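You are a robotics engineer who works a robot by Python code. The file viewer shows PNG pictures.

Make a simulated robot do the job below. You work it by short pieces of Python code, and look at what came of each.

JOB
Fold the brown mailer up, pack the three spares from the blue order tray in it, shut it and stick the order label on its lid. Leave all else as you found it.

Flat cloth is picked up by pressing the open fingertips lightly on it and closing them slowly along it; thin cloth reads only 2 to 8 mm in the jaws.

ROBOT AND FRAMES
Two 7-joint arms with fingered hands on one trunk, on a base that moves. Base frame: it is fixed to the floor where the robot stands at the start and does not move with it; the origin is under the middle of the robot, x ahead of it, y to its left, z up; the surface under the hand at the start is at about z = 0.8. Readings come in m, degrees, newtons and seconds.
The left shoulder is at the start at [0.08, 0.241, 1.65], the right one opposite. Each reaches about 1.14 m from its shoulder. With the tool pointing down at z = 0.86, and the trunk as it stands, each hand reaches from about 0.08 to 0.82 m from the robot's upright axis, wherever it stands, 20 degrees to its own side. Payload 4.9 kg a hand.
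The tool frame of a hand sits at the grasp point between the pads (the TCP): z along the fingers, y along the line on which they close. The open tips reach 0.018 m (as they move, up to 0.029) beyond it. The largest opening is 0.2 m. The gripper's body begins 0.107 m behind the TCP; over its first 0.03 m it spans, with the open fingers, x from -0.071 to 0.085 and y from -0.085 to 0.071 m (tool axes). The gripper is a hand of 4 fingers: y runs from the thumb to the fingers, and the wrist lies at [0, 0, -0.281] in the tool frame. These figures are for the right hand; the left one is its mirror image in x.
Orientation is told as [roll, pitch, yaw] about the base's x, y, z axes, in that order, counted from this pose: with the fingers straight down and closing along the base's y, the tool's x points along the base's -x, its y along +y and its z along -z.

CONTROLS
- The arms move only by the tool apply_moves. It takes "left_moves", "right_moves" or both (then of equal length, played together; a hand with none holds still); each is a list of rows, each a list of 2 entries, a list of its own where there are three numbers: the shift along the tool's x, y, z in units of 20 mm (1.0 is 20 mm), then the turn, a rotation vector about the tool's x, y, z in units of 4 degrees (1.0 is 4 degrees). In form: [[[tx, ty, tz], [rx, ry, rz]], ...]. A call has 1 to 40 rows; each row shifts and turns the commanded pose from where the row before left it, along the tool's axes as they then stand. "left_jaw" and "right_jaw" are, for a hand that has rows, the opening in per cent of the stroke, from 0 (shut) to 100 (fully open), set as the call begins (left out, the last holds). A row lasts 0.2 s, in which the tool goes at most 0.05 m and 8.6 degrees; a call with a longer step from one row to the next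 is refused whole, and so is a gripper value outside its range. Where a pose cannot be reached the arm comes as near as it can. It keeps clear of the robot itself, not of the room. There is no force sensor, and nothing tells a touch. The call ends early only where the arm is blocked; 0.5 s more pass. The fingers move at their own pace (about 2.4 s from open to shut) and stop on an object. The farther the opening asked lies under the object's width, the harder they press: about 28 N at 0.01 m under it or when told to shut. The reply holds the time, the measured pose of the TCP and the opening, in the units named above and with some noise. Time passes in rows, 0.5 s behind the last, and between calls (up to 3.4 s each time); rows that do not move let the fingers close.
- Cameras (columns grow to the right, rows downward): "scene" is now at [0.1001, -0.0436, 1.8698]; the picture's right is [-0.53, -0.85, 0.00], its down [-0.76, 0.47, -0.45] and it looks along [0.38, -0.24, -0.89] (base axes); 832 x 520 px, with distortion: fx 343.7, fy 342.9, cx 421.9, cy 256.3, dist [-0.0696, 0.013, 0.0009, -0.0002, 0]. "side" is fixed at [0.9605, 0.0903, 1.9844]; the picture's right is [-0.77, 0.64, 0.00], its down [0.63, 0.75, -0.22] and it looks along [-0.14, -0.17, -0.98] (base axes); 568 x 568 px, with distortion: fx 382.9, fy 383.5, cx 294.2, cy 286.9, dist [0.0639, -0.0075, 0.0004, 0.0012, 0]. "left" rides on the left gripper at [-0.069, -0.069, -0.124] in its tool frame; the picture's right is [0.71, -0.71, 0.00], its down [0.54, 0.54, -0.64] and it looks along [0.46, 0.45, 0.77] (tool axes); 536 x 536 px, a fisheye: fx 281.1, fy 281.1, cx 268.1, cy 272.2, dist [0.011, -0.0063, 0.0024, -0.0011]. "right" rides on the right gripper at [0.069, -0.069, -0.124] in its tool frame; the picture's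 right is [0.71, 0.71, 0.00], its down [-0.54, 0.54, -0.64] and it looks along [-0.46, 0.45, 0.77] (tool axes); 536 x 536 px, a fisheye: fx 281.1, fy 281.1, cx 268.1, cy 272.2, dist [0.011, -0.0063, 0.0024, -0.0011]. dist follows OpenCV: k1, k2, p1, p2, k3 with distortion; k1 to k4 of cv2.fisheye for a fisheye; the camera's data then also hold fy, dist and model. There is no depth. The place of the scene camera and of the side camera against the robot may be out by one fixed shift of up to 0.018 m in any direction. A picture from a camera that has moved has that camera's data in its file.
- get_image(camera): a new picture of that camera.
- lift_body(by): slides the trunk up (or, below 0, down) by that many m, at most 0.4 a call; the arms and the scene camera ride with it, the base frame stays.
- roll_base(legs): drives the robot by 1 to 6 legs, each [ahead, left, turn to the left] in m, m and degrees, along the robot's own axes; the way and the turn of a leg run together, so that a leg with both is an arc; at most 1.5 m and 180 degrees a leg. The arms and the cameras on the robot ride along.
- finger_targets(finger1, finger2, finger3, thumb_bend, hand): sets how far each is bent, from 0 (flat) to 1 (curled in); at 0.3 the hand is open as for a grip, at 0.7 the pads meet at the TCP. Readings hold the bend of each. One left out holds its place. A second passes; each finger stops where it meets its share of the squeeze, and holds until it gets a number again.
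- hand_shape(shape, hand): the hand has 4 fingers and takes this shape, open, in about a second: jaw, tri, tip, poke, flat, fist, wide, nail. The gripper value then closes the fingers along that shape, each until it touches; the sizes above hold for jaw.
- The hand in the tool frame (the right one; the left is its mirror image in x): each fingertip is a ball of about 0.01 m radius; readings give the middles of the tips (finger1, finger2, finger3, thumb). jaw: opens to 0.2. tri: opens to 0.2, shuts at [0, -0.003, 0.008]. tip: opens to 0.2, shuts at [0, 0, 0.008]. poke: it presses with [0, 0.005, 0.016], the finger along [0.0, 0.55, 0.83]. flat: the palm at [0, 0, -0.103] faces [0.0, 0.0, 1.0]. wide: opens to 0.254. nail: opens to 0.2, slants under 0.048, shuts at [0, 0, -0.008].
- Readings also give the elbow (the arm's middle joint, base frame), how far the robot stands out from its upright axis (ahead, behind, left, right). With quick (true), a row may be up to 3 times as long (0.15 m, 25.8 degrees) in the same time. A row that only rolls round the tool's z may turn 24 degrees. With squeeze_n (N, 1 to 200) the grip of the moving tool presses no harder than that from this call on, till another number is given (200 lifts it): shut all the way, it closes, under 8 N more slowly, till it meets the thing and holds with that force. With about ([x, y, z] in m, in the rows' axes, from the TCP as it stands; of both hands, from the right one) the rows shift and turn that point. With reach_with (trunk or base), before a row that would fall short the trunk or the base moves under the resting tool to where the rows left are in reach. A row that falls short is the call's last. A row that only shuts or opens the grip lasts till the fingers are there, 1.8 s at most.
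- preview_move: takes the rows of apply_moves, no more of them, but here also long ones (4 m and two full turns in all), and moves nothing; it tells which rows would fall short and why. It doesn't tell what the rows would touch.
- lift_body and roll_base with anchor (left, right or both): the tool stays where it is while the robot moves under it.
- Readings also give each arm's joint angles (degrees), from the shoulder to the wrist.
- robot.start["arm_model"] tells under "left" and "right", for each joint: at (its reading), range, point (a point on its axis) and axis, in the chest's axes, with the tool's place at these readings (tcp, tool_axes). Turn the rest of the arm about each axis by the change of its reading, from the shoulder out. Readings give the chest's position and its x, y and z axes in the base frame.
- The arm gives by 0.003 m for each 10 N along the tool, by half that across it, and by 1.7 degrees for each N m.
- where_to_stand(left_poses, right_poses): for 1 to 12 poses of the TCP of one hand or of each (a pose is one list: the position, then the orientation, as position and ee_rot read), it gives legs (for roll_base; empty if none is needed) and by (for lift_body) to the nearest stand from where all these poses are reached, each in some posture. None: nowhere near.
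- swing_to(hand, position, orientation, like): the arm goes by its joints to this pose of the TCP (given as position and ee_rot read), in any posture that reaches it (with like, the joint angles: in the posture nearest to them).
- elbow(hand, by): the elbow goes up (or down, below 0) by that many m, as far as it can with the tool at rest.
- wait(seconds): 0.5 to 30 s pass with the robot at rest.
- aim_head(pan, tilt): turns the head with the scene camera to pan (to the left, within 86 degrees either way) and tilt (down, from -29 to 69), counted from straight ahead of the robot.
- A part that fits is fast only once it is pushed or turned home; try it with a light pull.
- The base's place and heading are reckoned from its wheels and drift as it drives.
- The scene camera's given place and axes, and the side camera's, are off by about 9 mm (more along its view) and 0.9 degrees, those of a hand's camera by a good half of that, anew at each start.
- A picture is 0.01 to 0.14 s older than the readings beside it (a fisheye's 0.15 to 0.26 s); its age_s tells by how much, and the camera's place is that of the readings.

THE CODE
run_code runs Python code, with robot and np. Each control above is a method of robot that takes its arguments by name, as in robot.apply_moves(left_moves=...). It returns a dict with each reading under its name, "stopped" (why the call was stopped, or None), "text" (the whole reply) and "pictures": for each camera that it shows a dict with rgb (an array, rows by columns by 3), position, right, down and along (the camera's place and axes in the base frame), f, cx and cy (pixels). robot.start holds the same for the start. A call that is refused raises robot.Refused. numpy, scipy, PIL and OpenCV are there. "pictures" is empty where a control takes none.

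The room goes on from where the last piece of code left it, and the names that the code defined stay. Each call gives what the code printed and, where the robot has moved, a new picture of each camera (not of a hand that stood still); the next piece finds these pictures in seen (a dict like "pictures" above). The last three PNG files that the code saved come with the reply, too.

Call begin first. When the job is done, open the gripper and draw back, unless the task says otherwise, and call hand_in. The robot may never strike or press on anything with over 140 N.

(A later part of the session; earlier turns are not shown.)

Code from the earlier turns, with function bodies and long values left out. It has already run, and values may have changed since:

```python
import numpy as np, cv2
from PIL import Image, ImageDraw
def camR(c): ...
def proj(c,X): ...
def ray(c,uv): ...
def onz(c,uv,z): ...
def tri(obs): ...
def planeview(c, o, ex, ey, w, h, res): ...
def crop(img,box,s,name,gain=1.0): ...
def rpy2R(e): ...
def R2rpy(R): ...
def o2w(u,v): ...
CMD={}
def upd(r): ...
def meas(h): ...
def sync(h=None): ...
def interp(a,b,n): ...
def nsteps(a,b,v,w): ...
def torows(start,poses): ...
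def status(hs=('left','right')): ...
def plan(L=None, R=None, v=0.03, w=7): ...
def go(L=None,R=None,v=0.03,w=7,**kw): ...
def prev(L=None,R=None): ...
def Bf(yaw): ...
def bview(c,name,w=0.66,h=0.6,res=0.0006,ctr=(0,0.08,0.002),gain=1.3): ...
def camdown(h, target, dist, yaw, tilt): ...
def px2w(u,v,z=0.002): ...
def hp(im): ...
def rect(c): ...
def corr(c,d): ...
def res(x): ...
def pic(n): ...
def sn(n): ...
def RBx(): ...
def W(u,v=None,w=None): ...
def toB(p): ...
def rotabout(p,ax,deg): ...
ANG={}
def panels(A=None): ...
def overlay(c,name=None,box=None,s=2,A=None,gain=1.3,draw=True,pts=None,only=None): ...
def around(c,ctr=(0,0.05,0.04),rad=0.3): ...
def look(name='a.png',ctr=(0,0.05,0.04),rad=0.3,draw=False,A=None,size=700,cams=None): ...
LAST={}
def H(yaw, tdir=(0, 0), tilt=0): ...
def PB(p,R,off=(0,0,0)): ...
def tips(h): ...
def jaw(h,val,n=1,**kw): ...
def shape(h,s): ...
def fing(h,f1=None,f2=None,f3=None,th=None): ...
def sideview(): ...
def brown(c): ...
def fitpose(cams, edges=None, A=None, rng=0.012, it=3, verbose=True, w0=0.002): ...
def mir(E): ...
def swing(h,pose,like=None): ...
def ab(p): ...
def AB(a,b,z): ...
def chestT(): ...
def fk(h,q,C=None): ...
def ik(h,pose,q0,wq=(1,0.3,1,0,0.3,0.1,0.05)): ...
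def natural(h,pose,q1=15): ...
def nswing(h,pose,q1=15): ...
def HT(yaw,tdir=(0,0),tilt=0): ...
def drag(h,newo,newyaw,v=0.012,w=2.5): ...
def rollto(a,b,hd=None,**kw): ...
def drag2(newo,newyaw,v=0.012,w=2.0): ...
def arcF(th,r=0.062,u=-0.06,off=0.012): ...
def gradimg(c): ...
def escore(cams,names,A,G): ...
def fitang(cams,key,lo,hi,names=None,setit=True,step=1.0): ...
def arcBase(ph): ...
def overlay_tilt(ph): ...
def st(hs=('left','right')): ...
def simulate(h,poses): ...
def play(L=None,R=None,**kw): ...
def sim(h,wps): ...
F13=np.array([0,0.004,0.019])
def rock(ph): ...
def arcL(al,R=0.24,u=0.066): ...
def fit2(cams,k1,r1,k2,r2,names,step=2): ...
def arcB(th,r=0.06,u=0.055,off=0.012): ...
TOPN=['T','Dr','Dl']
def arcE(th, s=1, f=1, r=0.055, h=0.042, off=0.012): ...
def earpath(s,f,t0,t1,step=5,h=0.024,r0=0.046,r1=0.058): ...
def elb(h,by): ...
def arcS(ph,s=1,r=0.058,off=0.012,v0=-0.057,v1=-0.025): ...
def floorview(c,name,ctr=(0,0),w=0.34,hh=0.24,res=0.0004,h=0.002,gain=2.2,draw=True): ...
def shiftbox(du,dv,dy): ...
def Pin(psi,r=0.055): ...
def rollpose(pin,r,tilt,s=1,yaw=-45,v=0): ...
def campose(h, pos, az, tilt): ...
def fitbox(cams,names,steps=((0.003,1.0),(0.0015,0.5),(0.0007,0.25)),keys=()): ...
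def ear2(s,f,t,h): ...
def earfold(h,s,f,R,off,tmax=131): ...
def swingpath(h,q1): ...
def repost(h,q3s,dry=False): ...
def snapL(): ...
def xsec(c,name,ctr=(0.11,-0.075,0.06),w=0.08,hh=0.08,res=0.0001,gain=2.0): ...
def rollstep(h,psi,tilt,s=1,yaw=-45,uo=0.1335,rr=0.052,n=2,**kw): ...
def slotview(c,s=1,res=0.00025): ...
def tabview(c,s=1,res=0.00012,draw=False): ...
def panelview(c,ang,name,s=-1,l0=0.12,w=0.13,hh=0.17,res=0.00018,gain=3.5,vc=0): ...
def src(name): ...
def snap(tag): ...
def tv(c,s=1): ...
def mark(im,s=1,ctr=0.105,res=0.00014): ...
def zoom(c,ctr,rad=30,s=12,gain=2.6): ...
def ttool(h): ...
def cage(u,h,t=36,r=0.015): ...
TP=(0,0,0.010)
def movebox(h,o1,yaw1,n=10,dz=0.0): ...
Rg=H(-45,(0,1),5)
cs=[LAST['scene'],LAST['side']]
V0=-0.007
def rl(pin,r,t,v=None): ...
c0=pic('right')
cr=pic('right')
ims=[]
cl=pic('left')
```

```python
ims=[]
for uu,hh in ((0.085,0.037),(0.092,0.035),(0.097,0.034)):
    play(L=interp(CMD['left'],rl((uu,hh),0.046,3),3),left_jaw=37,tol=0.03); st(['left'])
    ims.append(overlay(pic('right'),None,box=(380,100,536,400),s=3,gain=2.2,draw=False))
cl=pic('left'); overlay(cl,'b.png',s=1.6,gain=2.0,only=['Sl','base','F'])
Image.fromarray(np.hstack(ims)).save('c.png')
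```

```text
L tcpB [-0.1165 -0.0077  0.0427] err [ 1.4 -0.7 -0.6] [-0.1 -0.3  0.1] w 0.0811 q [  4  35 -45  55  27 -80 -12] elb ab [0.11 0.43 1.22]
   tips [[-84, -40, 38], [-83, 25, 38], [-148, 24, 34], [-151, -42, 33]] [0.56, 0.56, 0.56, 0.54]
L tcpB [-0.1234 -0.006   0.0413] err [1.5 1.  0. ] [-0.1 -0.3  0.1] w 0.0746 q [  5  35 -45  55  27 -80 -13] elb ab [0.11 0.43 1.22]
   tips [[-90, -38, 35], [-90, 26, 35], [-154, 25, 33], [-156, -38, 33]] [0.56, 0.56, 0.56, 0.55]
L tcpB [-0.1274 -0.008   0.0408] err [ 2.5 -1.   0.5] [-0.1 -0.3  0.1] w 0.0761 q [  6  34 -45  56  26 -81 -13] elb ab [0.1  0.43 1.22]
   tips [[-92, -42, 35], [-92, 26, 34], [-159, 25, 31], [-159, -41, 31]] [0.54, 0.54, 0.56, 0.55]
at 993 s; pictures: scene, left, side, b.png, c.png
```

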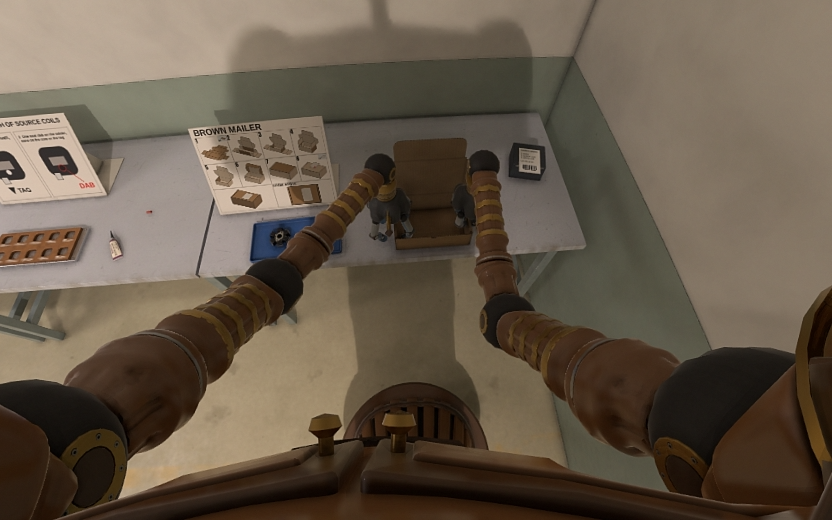

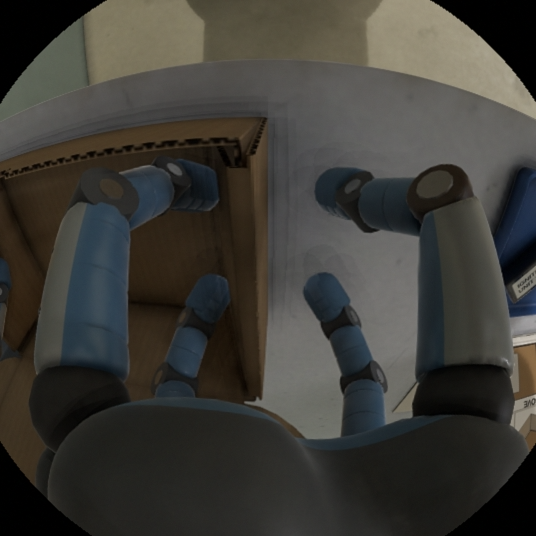

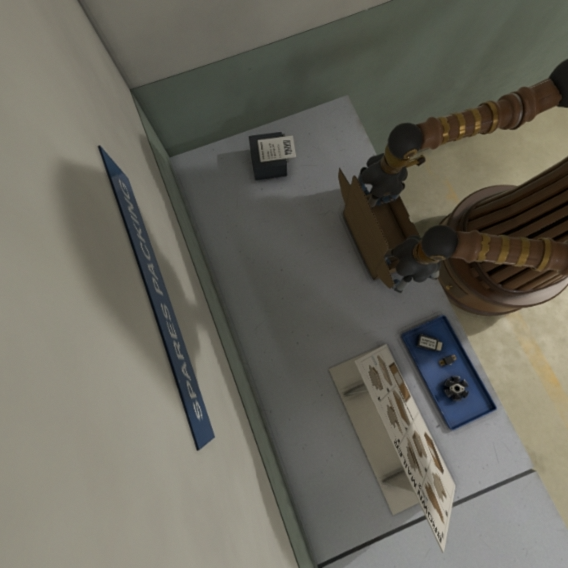

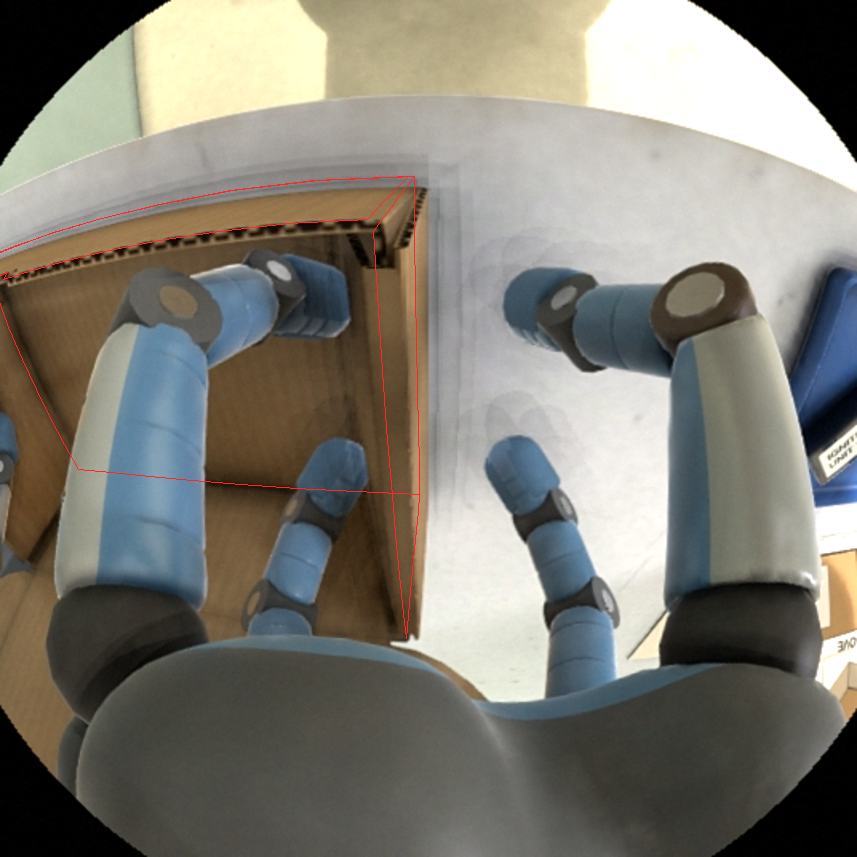

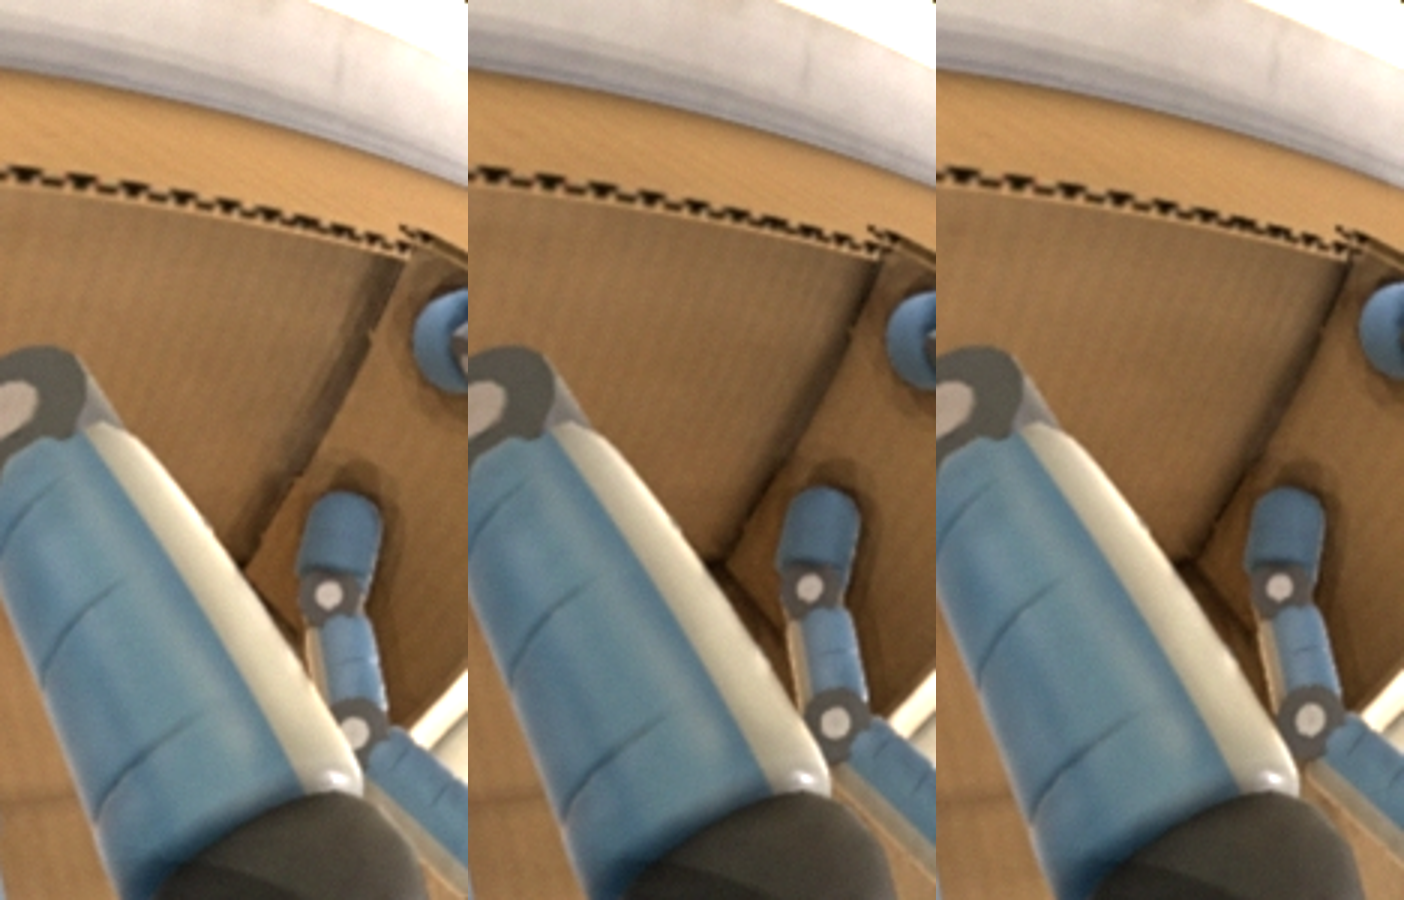

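```python
go(L=[rl((0.070,0.045),0.055,5)],v=0.006,left_jaw=50,tol=0.03)
go(L=[rl((0.058,0.065),0.060,8),rl((0.066,0.125),0.060,14)],v=0.012,tol=0.03)
cr=pic('right'); c1=pic('left')
V0=0.0
def cageL(u,h,t=36,r=0.015): return rollpose((u,h),r,t,s=-1,yaw=-135,v=V0)
go(L=[cageL(0.128,0.125,30)],v=0.012,left_jaw=5); jaw('left',5,3)
go(L=[cageL(0.1235,0.106)],v=0.008); st()
cl=pic('left'); overlay(cl,'b.png',box=(120,70,360,380),s=3,gain=2.2,only=['Sl'])
overlay(c1,'c.png',s=1.6,gain=2.0,only=['Sl','base','F'])
look('a.png',ctr=(-0.05,0,0.08),rad=0.25,draw=True)
```

```text
L tcpB [-0.1389 -0.0005  0.1054] err [-2.1 -0.5 -0.8] [-0.  -0.2  0.6] w 0.0102 q [ 17  27 -32  65  49 -80 -34] elb ab [0.06 0.48 1.19]
   tips [[-126, -11, 105], [-126, 9, 105], [-144, 9, 93], [-143, -11, 93]] [0.68, 0.68, 0.68, 0.68]
R tcpB [ 0.1186 -0.0091  0.0603] err [0.6 1.8 4.3] [ 0.1 -0.   0.4] w 0.015 q [-15  23  18  70  -6 -86 -50] elb ab [ 0.01 -0.    1.17]
   tips [[106, -16, 53], [106, 1, 56], [129, -1, 54], [128, -18, 52]] [0.69, 0.69, 0.7, 0.67]
at 1001 s; pictures: scene, left, side, b.png, c.png, a.png
```

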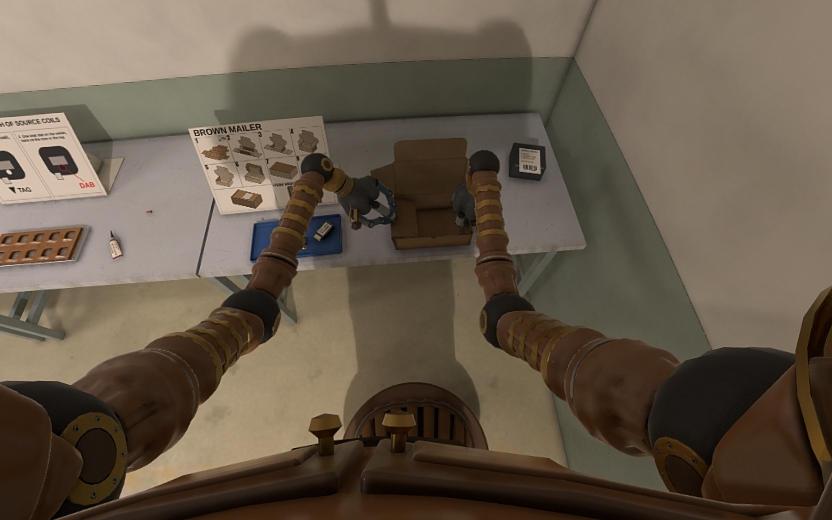

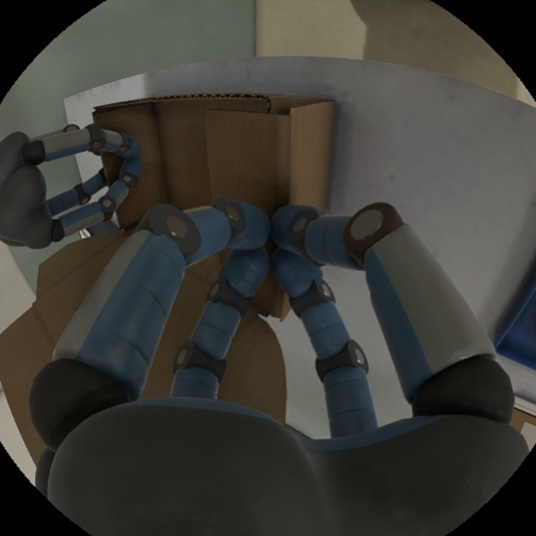

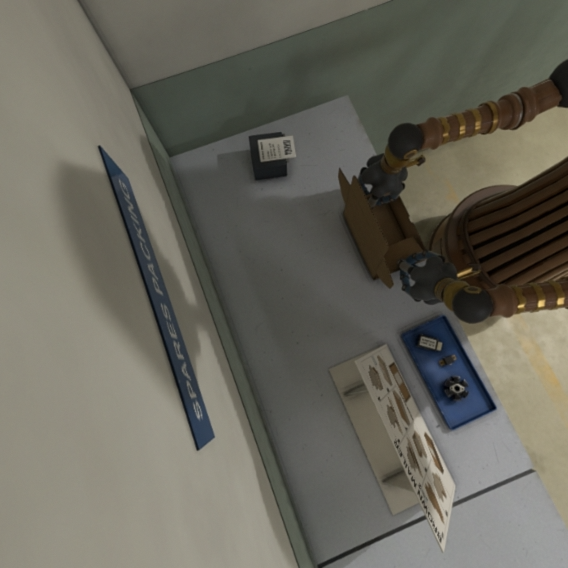

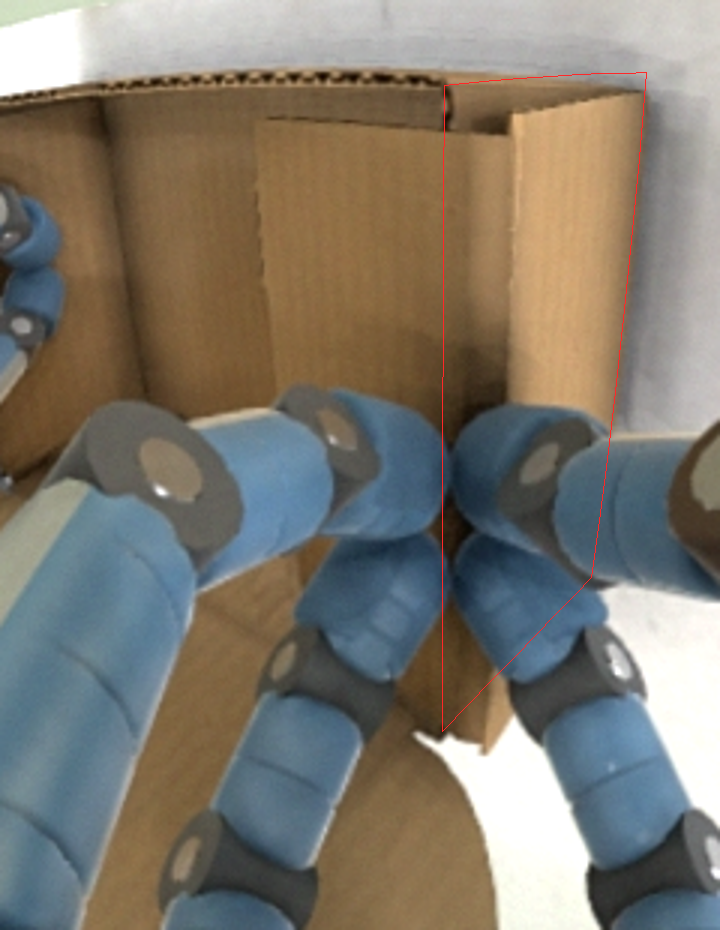

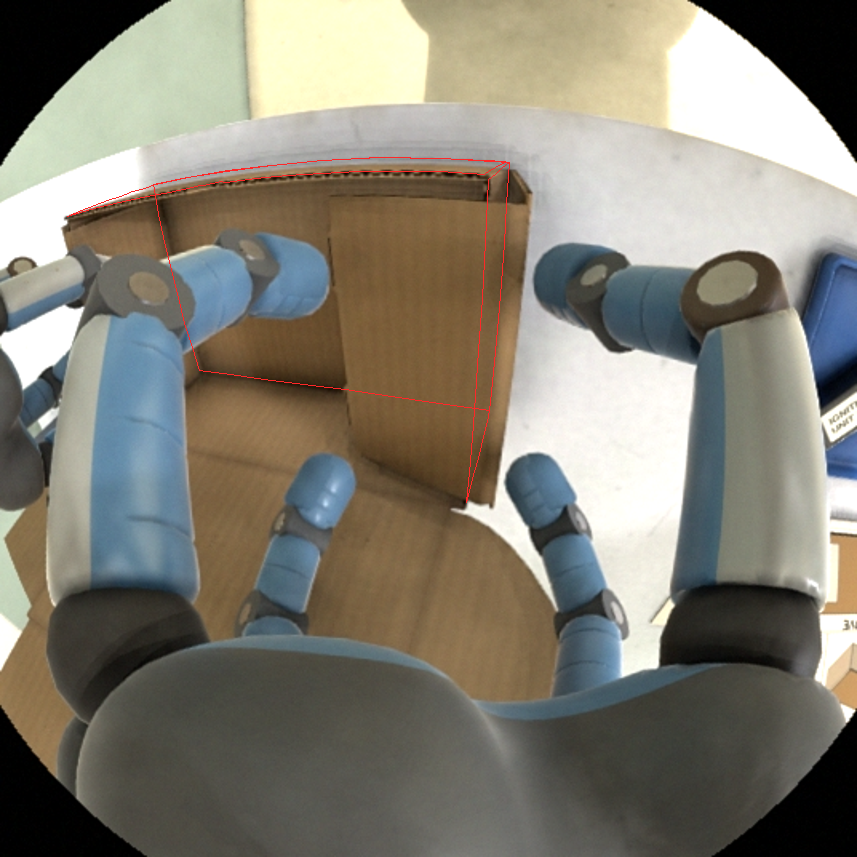

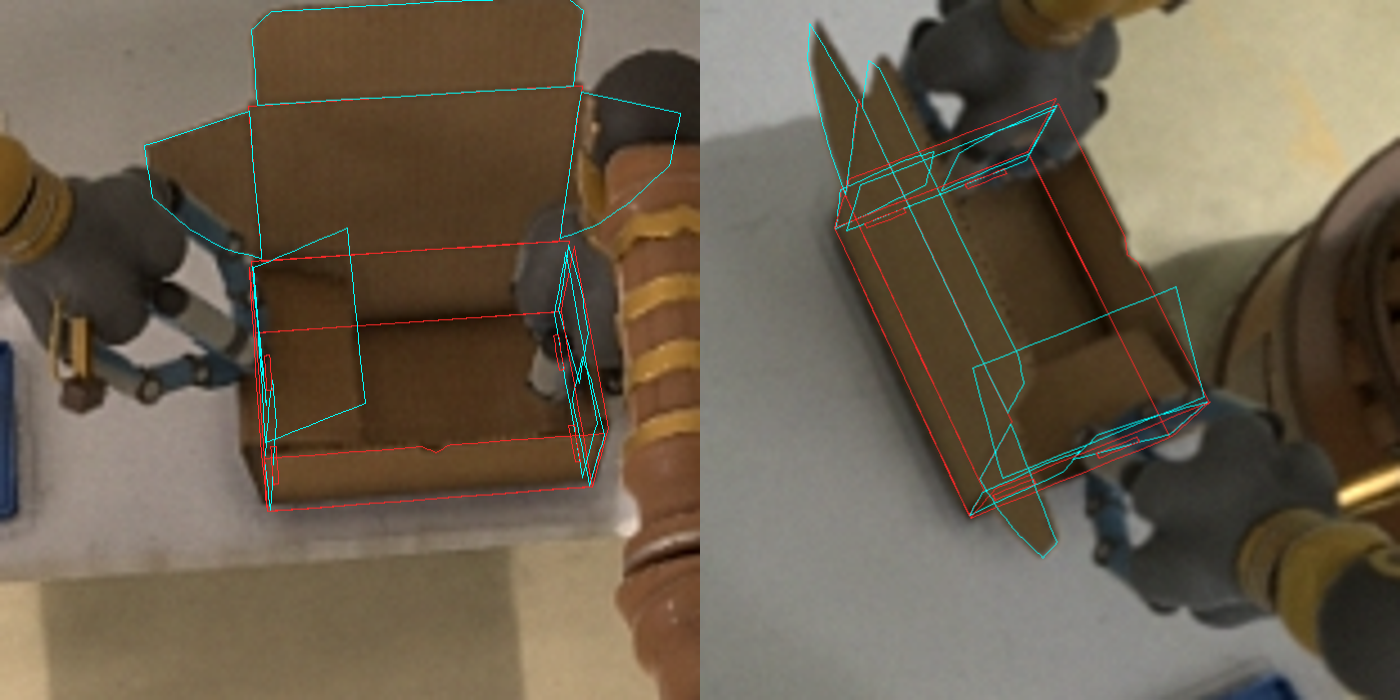

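```python
go(L=[cageL(0.132,0.112,36,0.024)],v=0.008,left_jaw=14); jaw('left',14,2)
go(L=[cageL(0.128,0.101,36,0.024)],v=0.005)
go(L=[cageL(0.1065,0.1015,36,0.024)],v=0.004,tol=0.03); st(['left'])
go(R=[PB((0.118,-0.010,0.0505),Rg,TP)],v=0.003,tol=0.03)
jaw('right',22,3,squeeze_n=200)
go(R=[PB((0.118,-0.012,0.125),Rg,TP)],v=0.015)
shape('right','flat'); upd(robot.wait(seconds=1.0))
LDr=(0.015,0.0195,0.019); Rpr=H(-45,(-1,0),36)
go(R=[PB((0.02,-0.005,0.13),H(-45,(-1,0),15),LDr),PB((-0.005,0.0,0.085),Rpr,LDr)],v=0.015,w=5)
fing('right',f3=0.72); st()
cl=pic('left'); cr=pic('right'); overlay(cl,'b.png',box=(120,70,360,380),s=3,gain=2.2,only=['Sl'])
floorview(cr,'c.png',gain=2.5)
```

```text
L tcpB [-0.1264  0.0003  0.0977] err [-1.5  0.3 -0.3] [-0.1 -0.4  0.4] w 0.0272 q [ 16  28 -34  64  50 -78 -33] elb ab [0.07 0.48 1.19]
   tips [[-108, -16, 101], [-109, 16, 101], [-135, 18, 81], [-135, -17, 81]] [0.65, 0.65, 0.64, 0.65]
L tcpB [-0.1255  0.0006  0.0968] err [-0.6  0.6 -1.2] [-0.1 -0.4  0.4] w 0.0275 q [ 16  28 -34  64  50 -78 -33] elb ab [0.06 0.48 1.19]
   tips [[-107, -16, 101], [-108, 17, 100], [-135, 17, 80], [-134, -17, 80]] [0.65, 0.65, 0.64, 0.65]
R tcpB [ 0.0244 -0.0013  0.0853] err [-1.5  1.9 -0.7] [ 0.2 -0.   0.2] w 0.0332 q [-12  30  30  58  20 -94 -60] elb ab [ 0.06 -0.01  1.2 ]
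   tips [[-8, -21, 85], [-6, 24, 84], [27, 8, 70], [15, 18, 105]] [0.57, 0.56, 0.67, 0.78]
at 1016 s; pictures: scene, right, left, side, b.png, c.png
```

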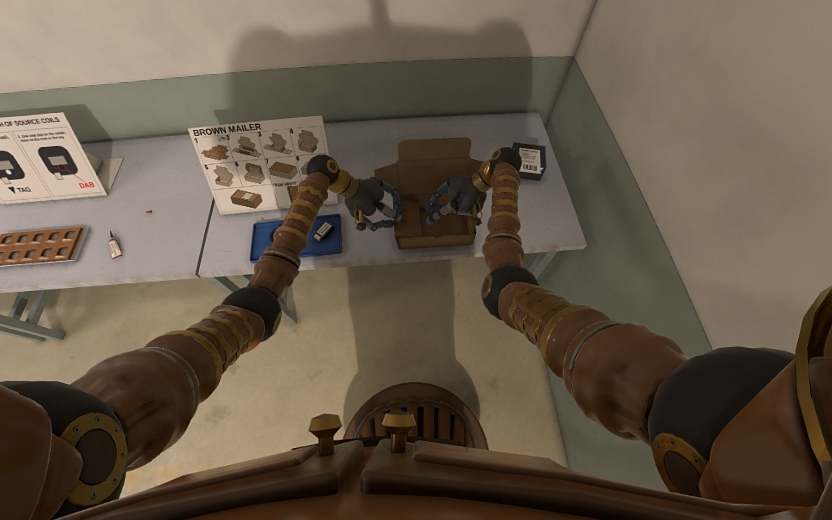

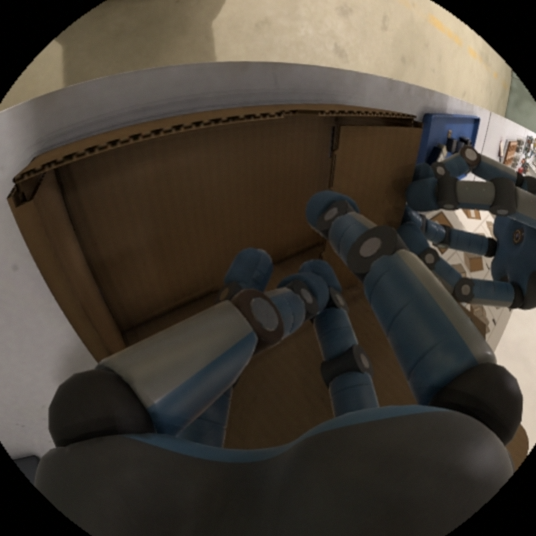

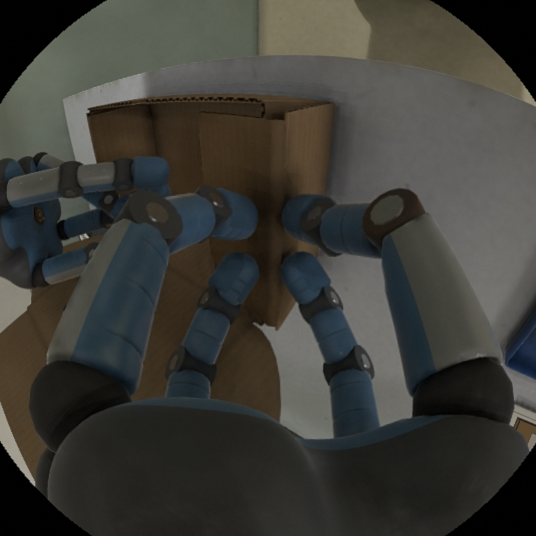

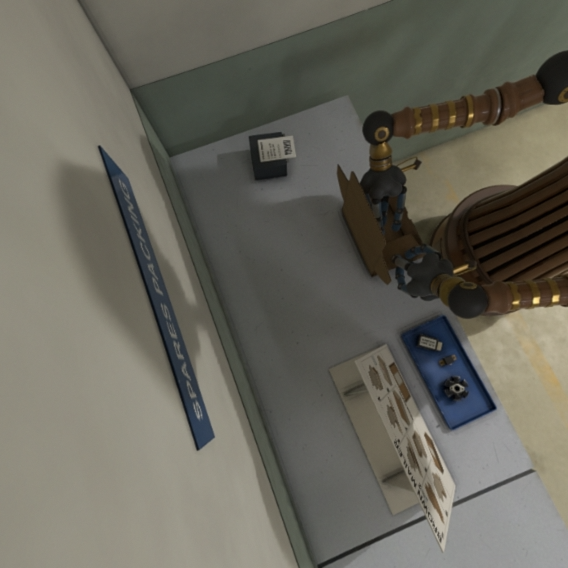

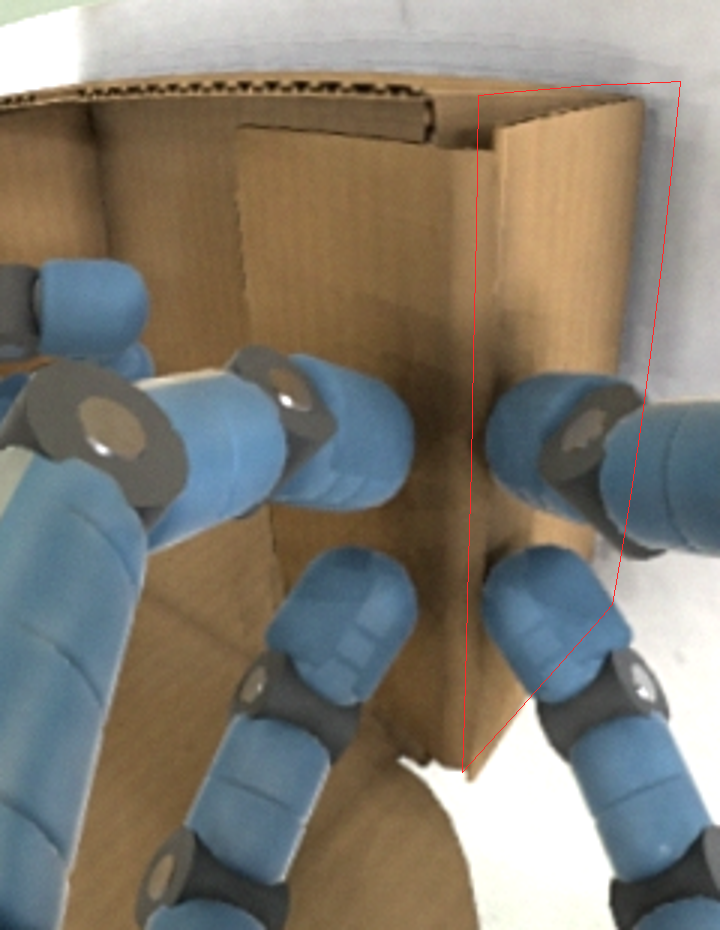

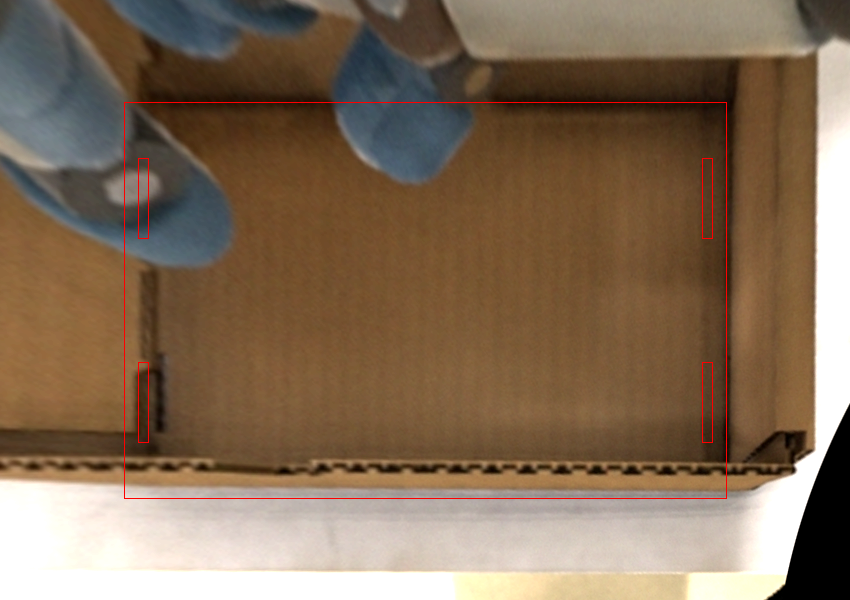

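```python
shiftbox(0,0.002,0)
def pr(u,h): return PB((-u,0.0,h),Rpr,LDr)
TVR=[]; CL=[]
def snapL(tag):
    TVR.append((tag,pic('right'))); CL.append(pic('left'))
    eL=RBx().T@(meas('left')[0]-CMD['left'][0])*1000; eR=RBx().T@(meas('right')[0]-CMD['right'][0])*1000
    print(tag,'eL',np.round(eL,1),'eR',np.round(eR,1),'Rtips',np.round(tips('right')[:2]*1000).astype(int).tolist(),'Ltips',np.round(tips('left')*1000).astype(int)[[0,2]].tolist())
go(R=[pr(0.045,0.085),pr(0.060,0.072)],v=0.008,tol=0.03)
go(R=[pr(*Pin(p,0.056)) for p in (128,136,144)],v=0.005,tol=0.03); snapL(144)
go(R=[pr(*Pin(p,0.056)) for p in (152,160)],v=0.005,tol=0.03); snapL(160)
go(R=[pr(0.093,0.035)],v=0.004,tol=0.03); snapL(93)
Image.fromarray(np.hstack([overlay(c,None,box=(220,80,350,350),s=2.8,gain=2.2,only=['Sl']) for c in CL])).save('c.png')
floorview(TVR[-1][1],'b.png',gain=2.5)
```

```text
{'o': array([ 0.47147149, -0.06295737,  0.8       ]), 'yaw': np.float64(-17.9)} [0.468 0.085 0.8  ]
144 eL [-0.7  0.6 -1.1] eR [-0.2  1.  -0.1] Rtips [[-76, -22, 49], [-74, 24, 48]] Ltips [[-107, -18, 101], [-134, 15, 81]]
160 eL [-0.9  0.8 -1. ] eR [0.4 0.8 1.1] Rtips [[-86, -21, 39], [-86, 24, 39]] Ltips [[-107, -18, 101], [-135, 15, 81]]
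93 eL [-3.2 -0.7  0.7] eR [2.3 1.  2.8] Rtips [[-91, -20, 37], [-90, 22, 37]] Ltips [[-110, -19, 102], [-138, 14, 81]]
at 1022 s; pictures: scene, right, side, c.png, b.png
```

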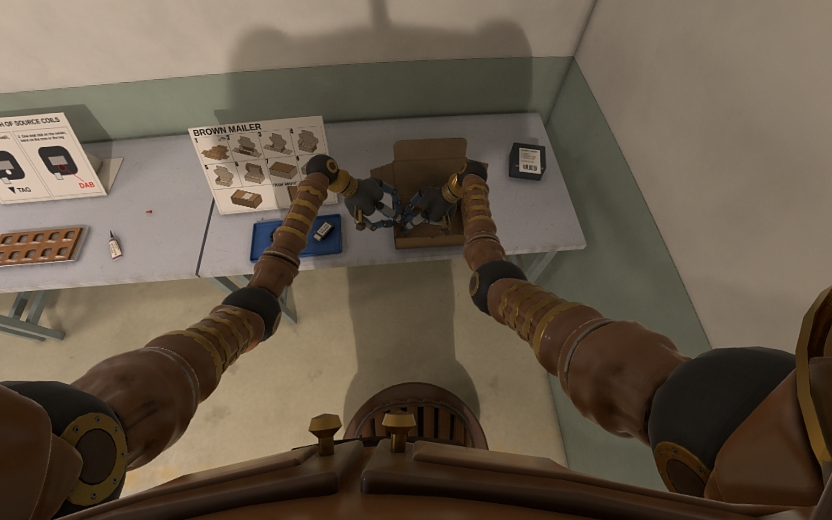

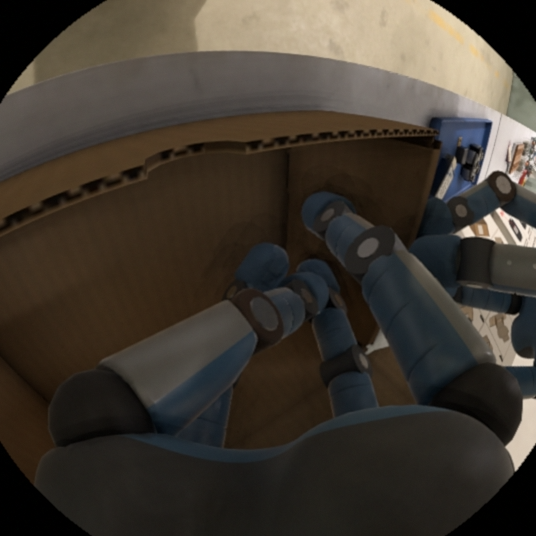

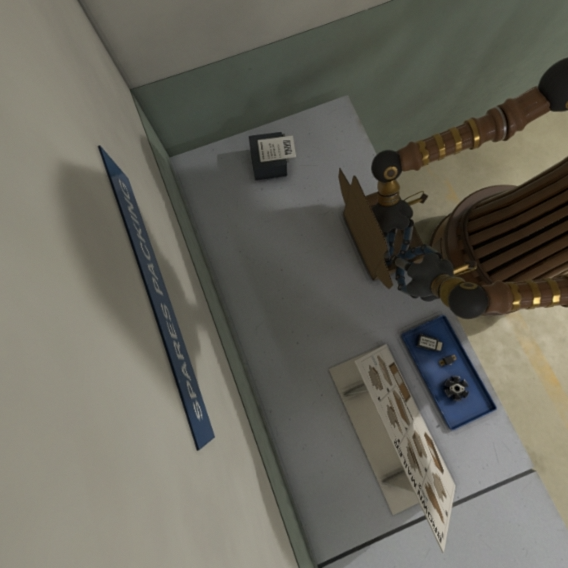

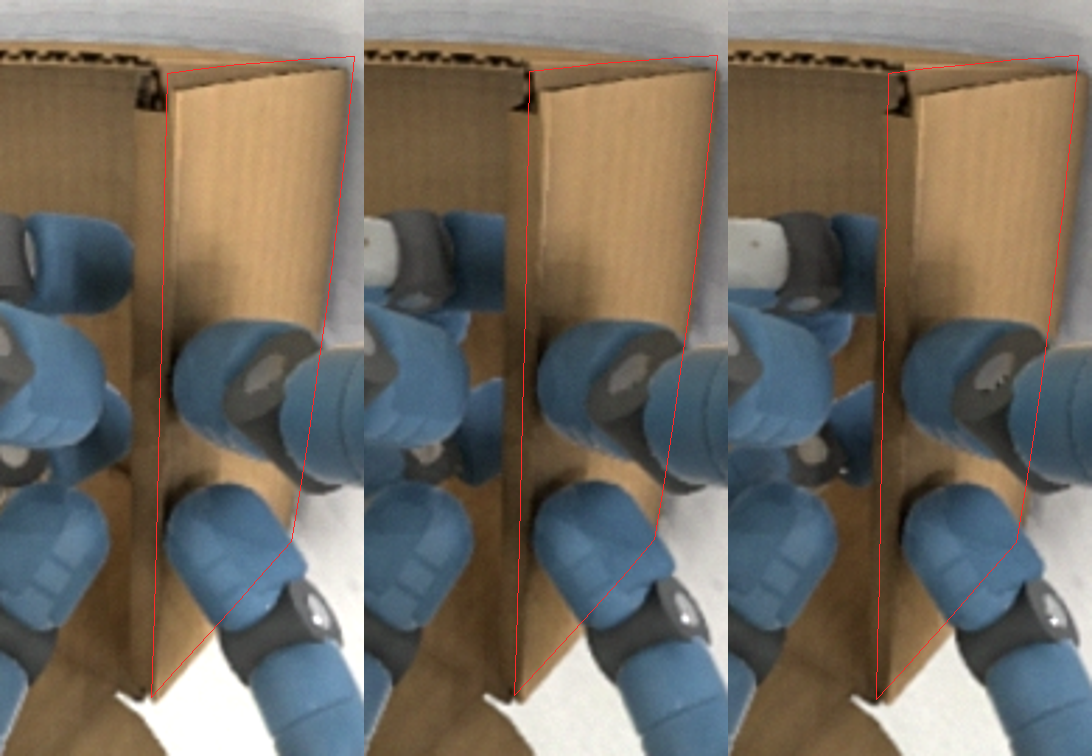

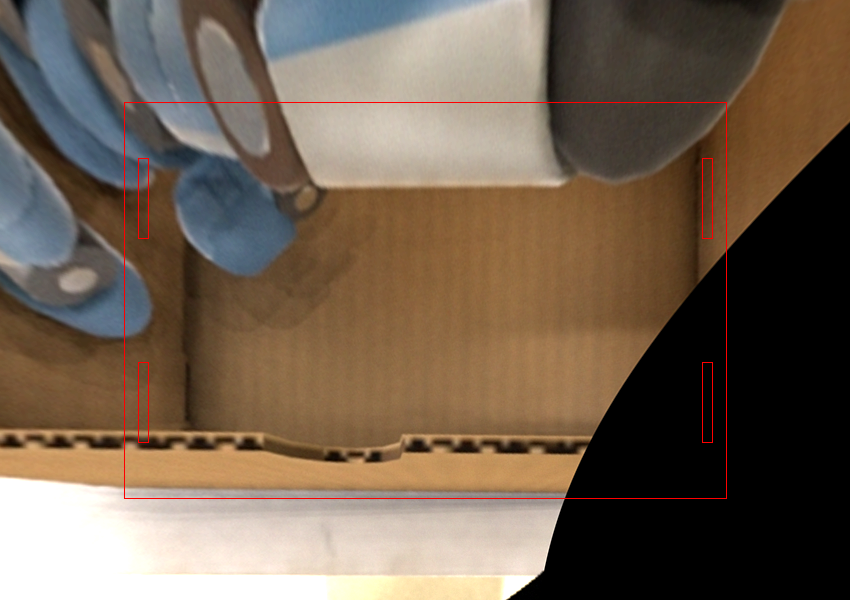

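```python
go(R=[pr(0.082,0.042),pr(0.055,0.06),pr(0.02,0.07)],v=0.008,tol=0.03)
Rh=H(-65)
go(R=[PB((0.03,-0.005,0.06),H(-55,(-1,0),12),F13),PB((0.05,-0.005,0.05),Rh,F13)],v=0.015,w=5)
shape('right','flat')
go(R=[PB((0.052,-0.002,0.022),Rh,F13)],v=0.01); go(R=[PB((0.052,-0.002,0.009),Rh,F13)],v=0.005)
V0=-0.006
go(L=[cageL(0.125,0.115,36,0.024)],v=0.008)
go(L=[rl((0.10,0.14),0.06,22)],v=0.015,left_jaw=52,squeeze_n=200); 
go(L=[rl((0.068,0.125),0.062,12)],v=0.015); st()
cl=pic('left'); cr=pic('right'); floorview(cr,'c.png',gain=2.5); overlay(cl,'b.png',s=1.6,gain=2.0,only=['Sl','base','F'])
```

```text
L tcpB [-0.1136 -0.0072  0.124 ] err [-1.1 -1.2  0.3] [-0.3  0.   0.2] w 0.1025 q [ 10  32 -42  70  31 -89 -14] elb ab [0.09 0.46 1.21]
   tips [[-70, -51, 125], [-69, 36, 125], [-154, 36, 107], [-153, -50, 108]] [0.49, 0.49, 0.49, 0.49]
R tcpB [ 0.0525 -0.005   0.0329] err [-1.2  0.7  4.9] [ 0.4  0.2 -0. ] w 0.0001 q [-20  29  21  58 -10 -84 -25] elb ab [0.05 0.02 1.19]
   tips [[21, -11, 13], [39, 26, 15], [79, 11, 14], [41, 20, 43]] [0.57, 0.56, 0.58, 0.75]
at 1034 s; pictures: scene, right, left, side, c.png, b.png
```

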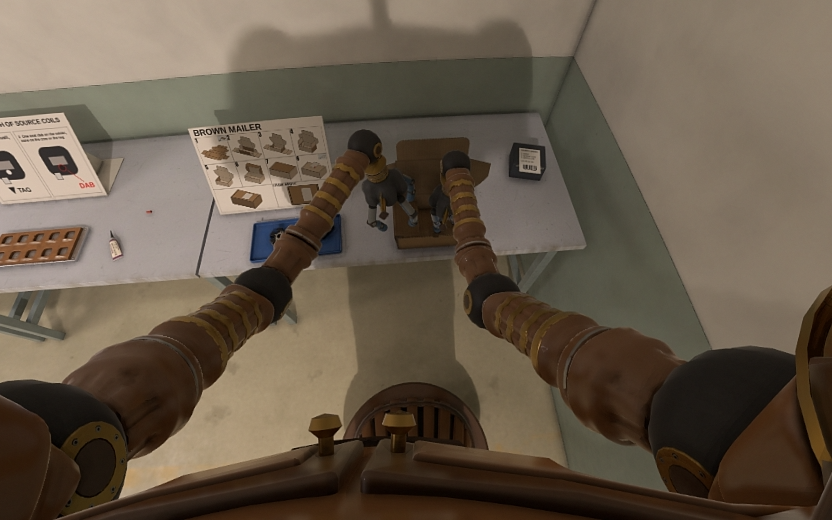

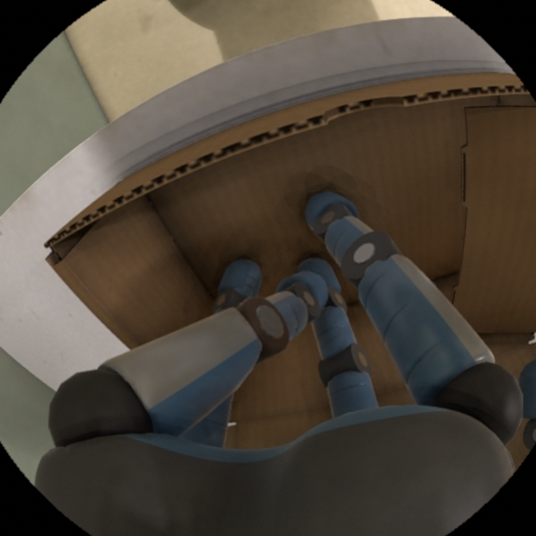

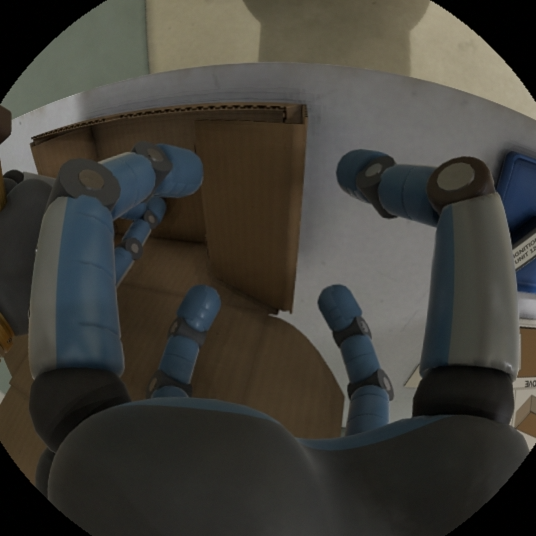

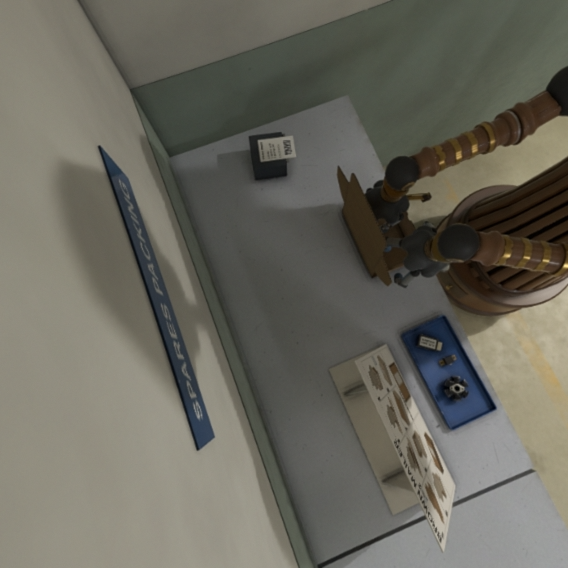

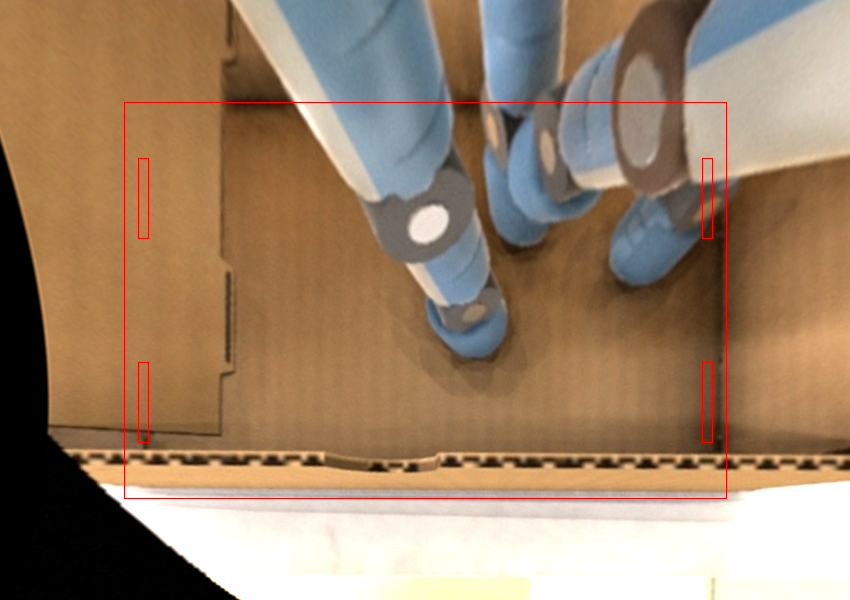

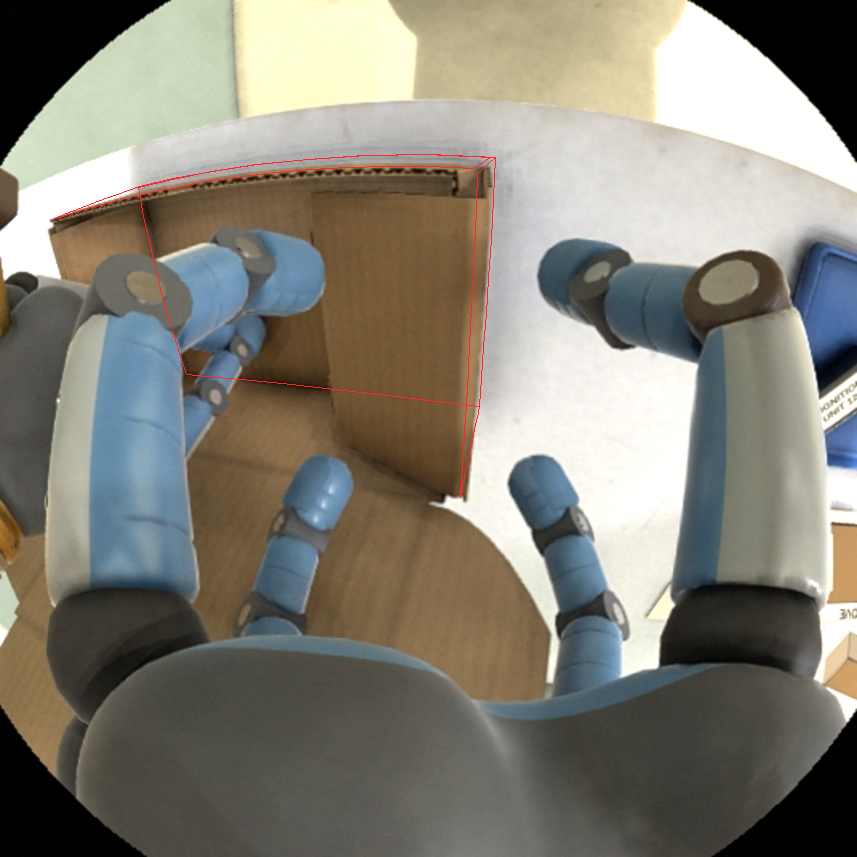

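```python
shiftbox(0.005,0.002,0)
go(L=[rl((0.066,0.085),0.062,10),rl((0.068,0.06),0.062,6),rl((0.0735,0.040),0.062,2)],v=0.008,tol=0.03); st(['left'])
ims=[floorview(pic('right'),None,ctr=(-0.10,-0.01),w=0.07,hh=0.15,res=0.0002,gain=3)]
for j in (40,28,16,8):
    jaw('left',j,2); st(['left']); ims.append(floorview(pic('right'),None,ctr=(-0.10,-0.01),w=0.07,hh=0.15,res=0.0002,gain=3))
Image.fromarray(np.hstack(ims)).save('c.png')
cl=pic('left'); overlay(cl,'b.png',s=1.6,gain=2.0,only=['Sl','base','F'])
```

```text
{'o': array([ 0.4718379 , -0.06833006,  0.8       ]), 'yaw': np.float64(-17.9)} [0.47 0.08 0.8 ]
L tcpB [-0.1185 -0.005   0.0467] err [-0.9  1.   0.2] [-0.  -0.5  0. ] w 0.1028 q [  3  36 -44  54  26 -81 -12] elb ab [0.12 0.42 1.22]
   tips [[-75, -49, 40], [-74, 39, 41], [-161, 38, 37], [-160, -48, 37]] [0.49, 0.49, 0.49, 0.49]
L tcpB [-0.1178 -0.0063  0.0469] err [-0.2 -0.3  0.4] [-0.  -0.5  0. ] w 0.094 q [  3  36 -44  54  26 -81 -12] elb ab [0.11 0.42 1.22]
   tips [[-80, -44, 42], [-79, 32, 42], [-155, 31, 39], [-156, -45, 38]] [0.53, 0.52, 0.53, 0.51]
L tcpB [-0.1178 -0.0063  0.0469] err [-0.2 -0.3  0.4] [-0.  -0.5  0. ] w 0.094 q [  3  36 -44  54  26 -81 -12] elb ab [0.11 0.42 1.22]
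   tips [[-80, -44, 42], [-79, 32, 42], [-155, 31, 39], [-156, -45, 38]] [0.53, 0.52, 0.53, 0.51]
L tcpB [-0.1177 -0.0065  0.047 ] err [-0.1 -0.5  0.5] [-0.  -0.5  0. ] w 0.094 q [  3  36 -44  54  26 -81 -12] elb ab [0.11 0.42 1.22]
   tips [[-80, -44, 42], [-79, 32, 42], [-155, 31, 39], [-156, -46, 38]] [0.53, 0.52, 0.53, 0.51]
L tcpB [-0.1177 -0.0064  0.047 ] err [-0.1 -0.4  0.5] [-0.  -0.5  0. ] w 0.094 q [  3  36 -44  54  26 -81 -12] elb ab [0.11 0.42 1.22]
   tips [[-80, -44, 42], [-79, 32, 42], [-155, 31, 39], [-156, -45, 38]] [0.53, 0.52, 0.53, 0.51]
at 1063 s; pictures: scene, left, side, c.png, b.png
```

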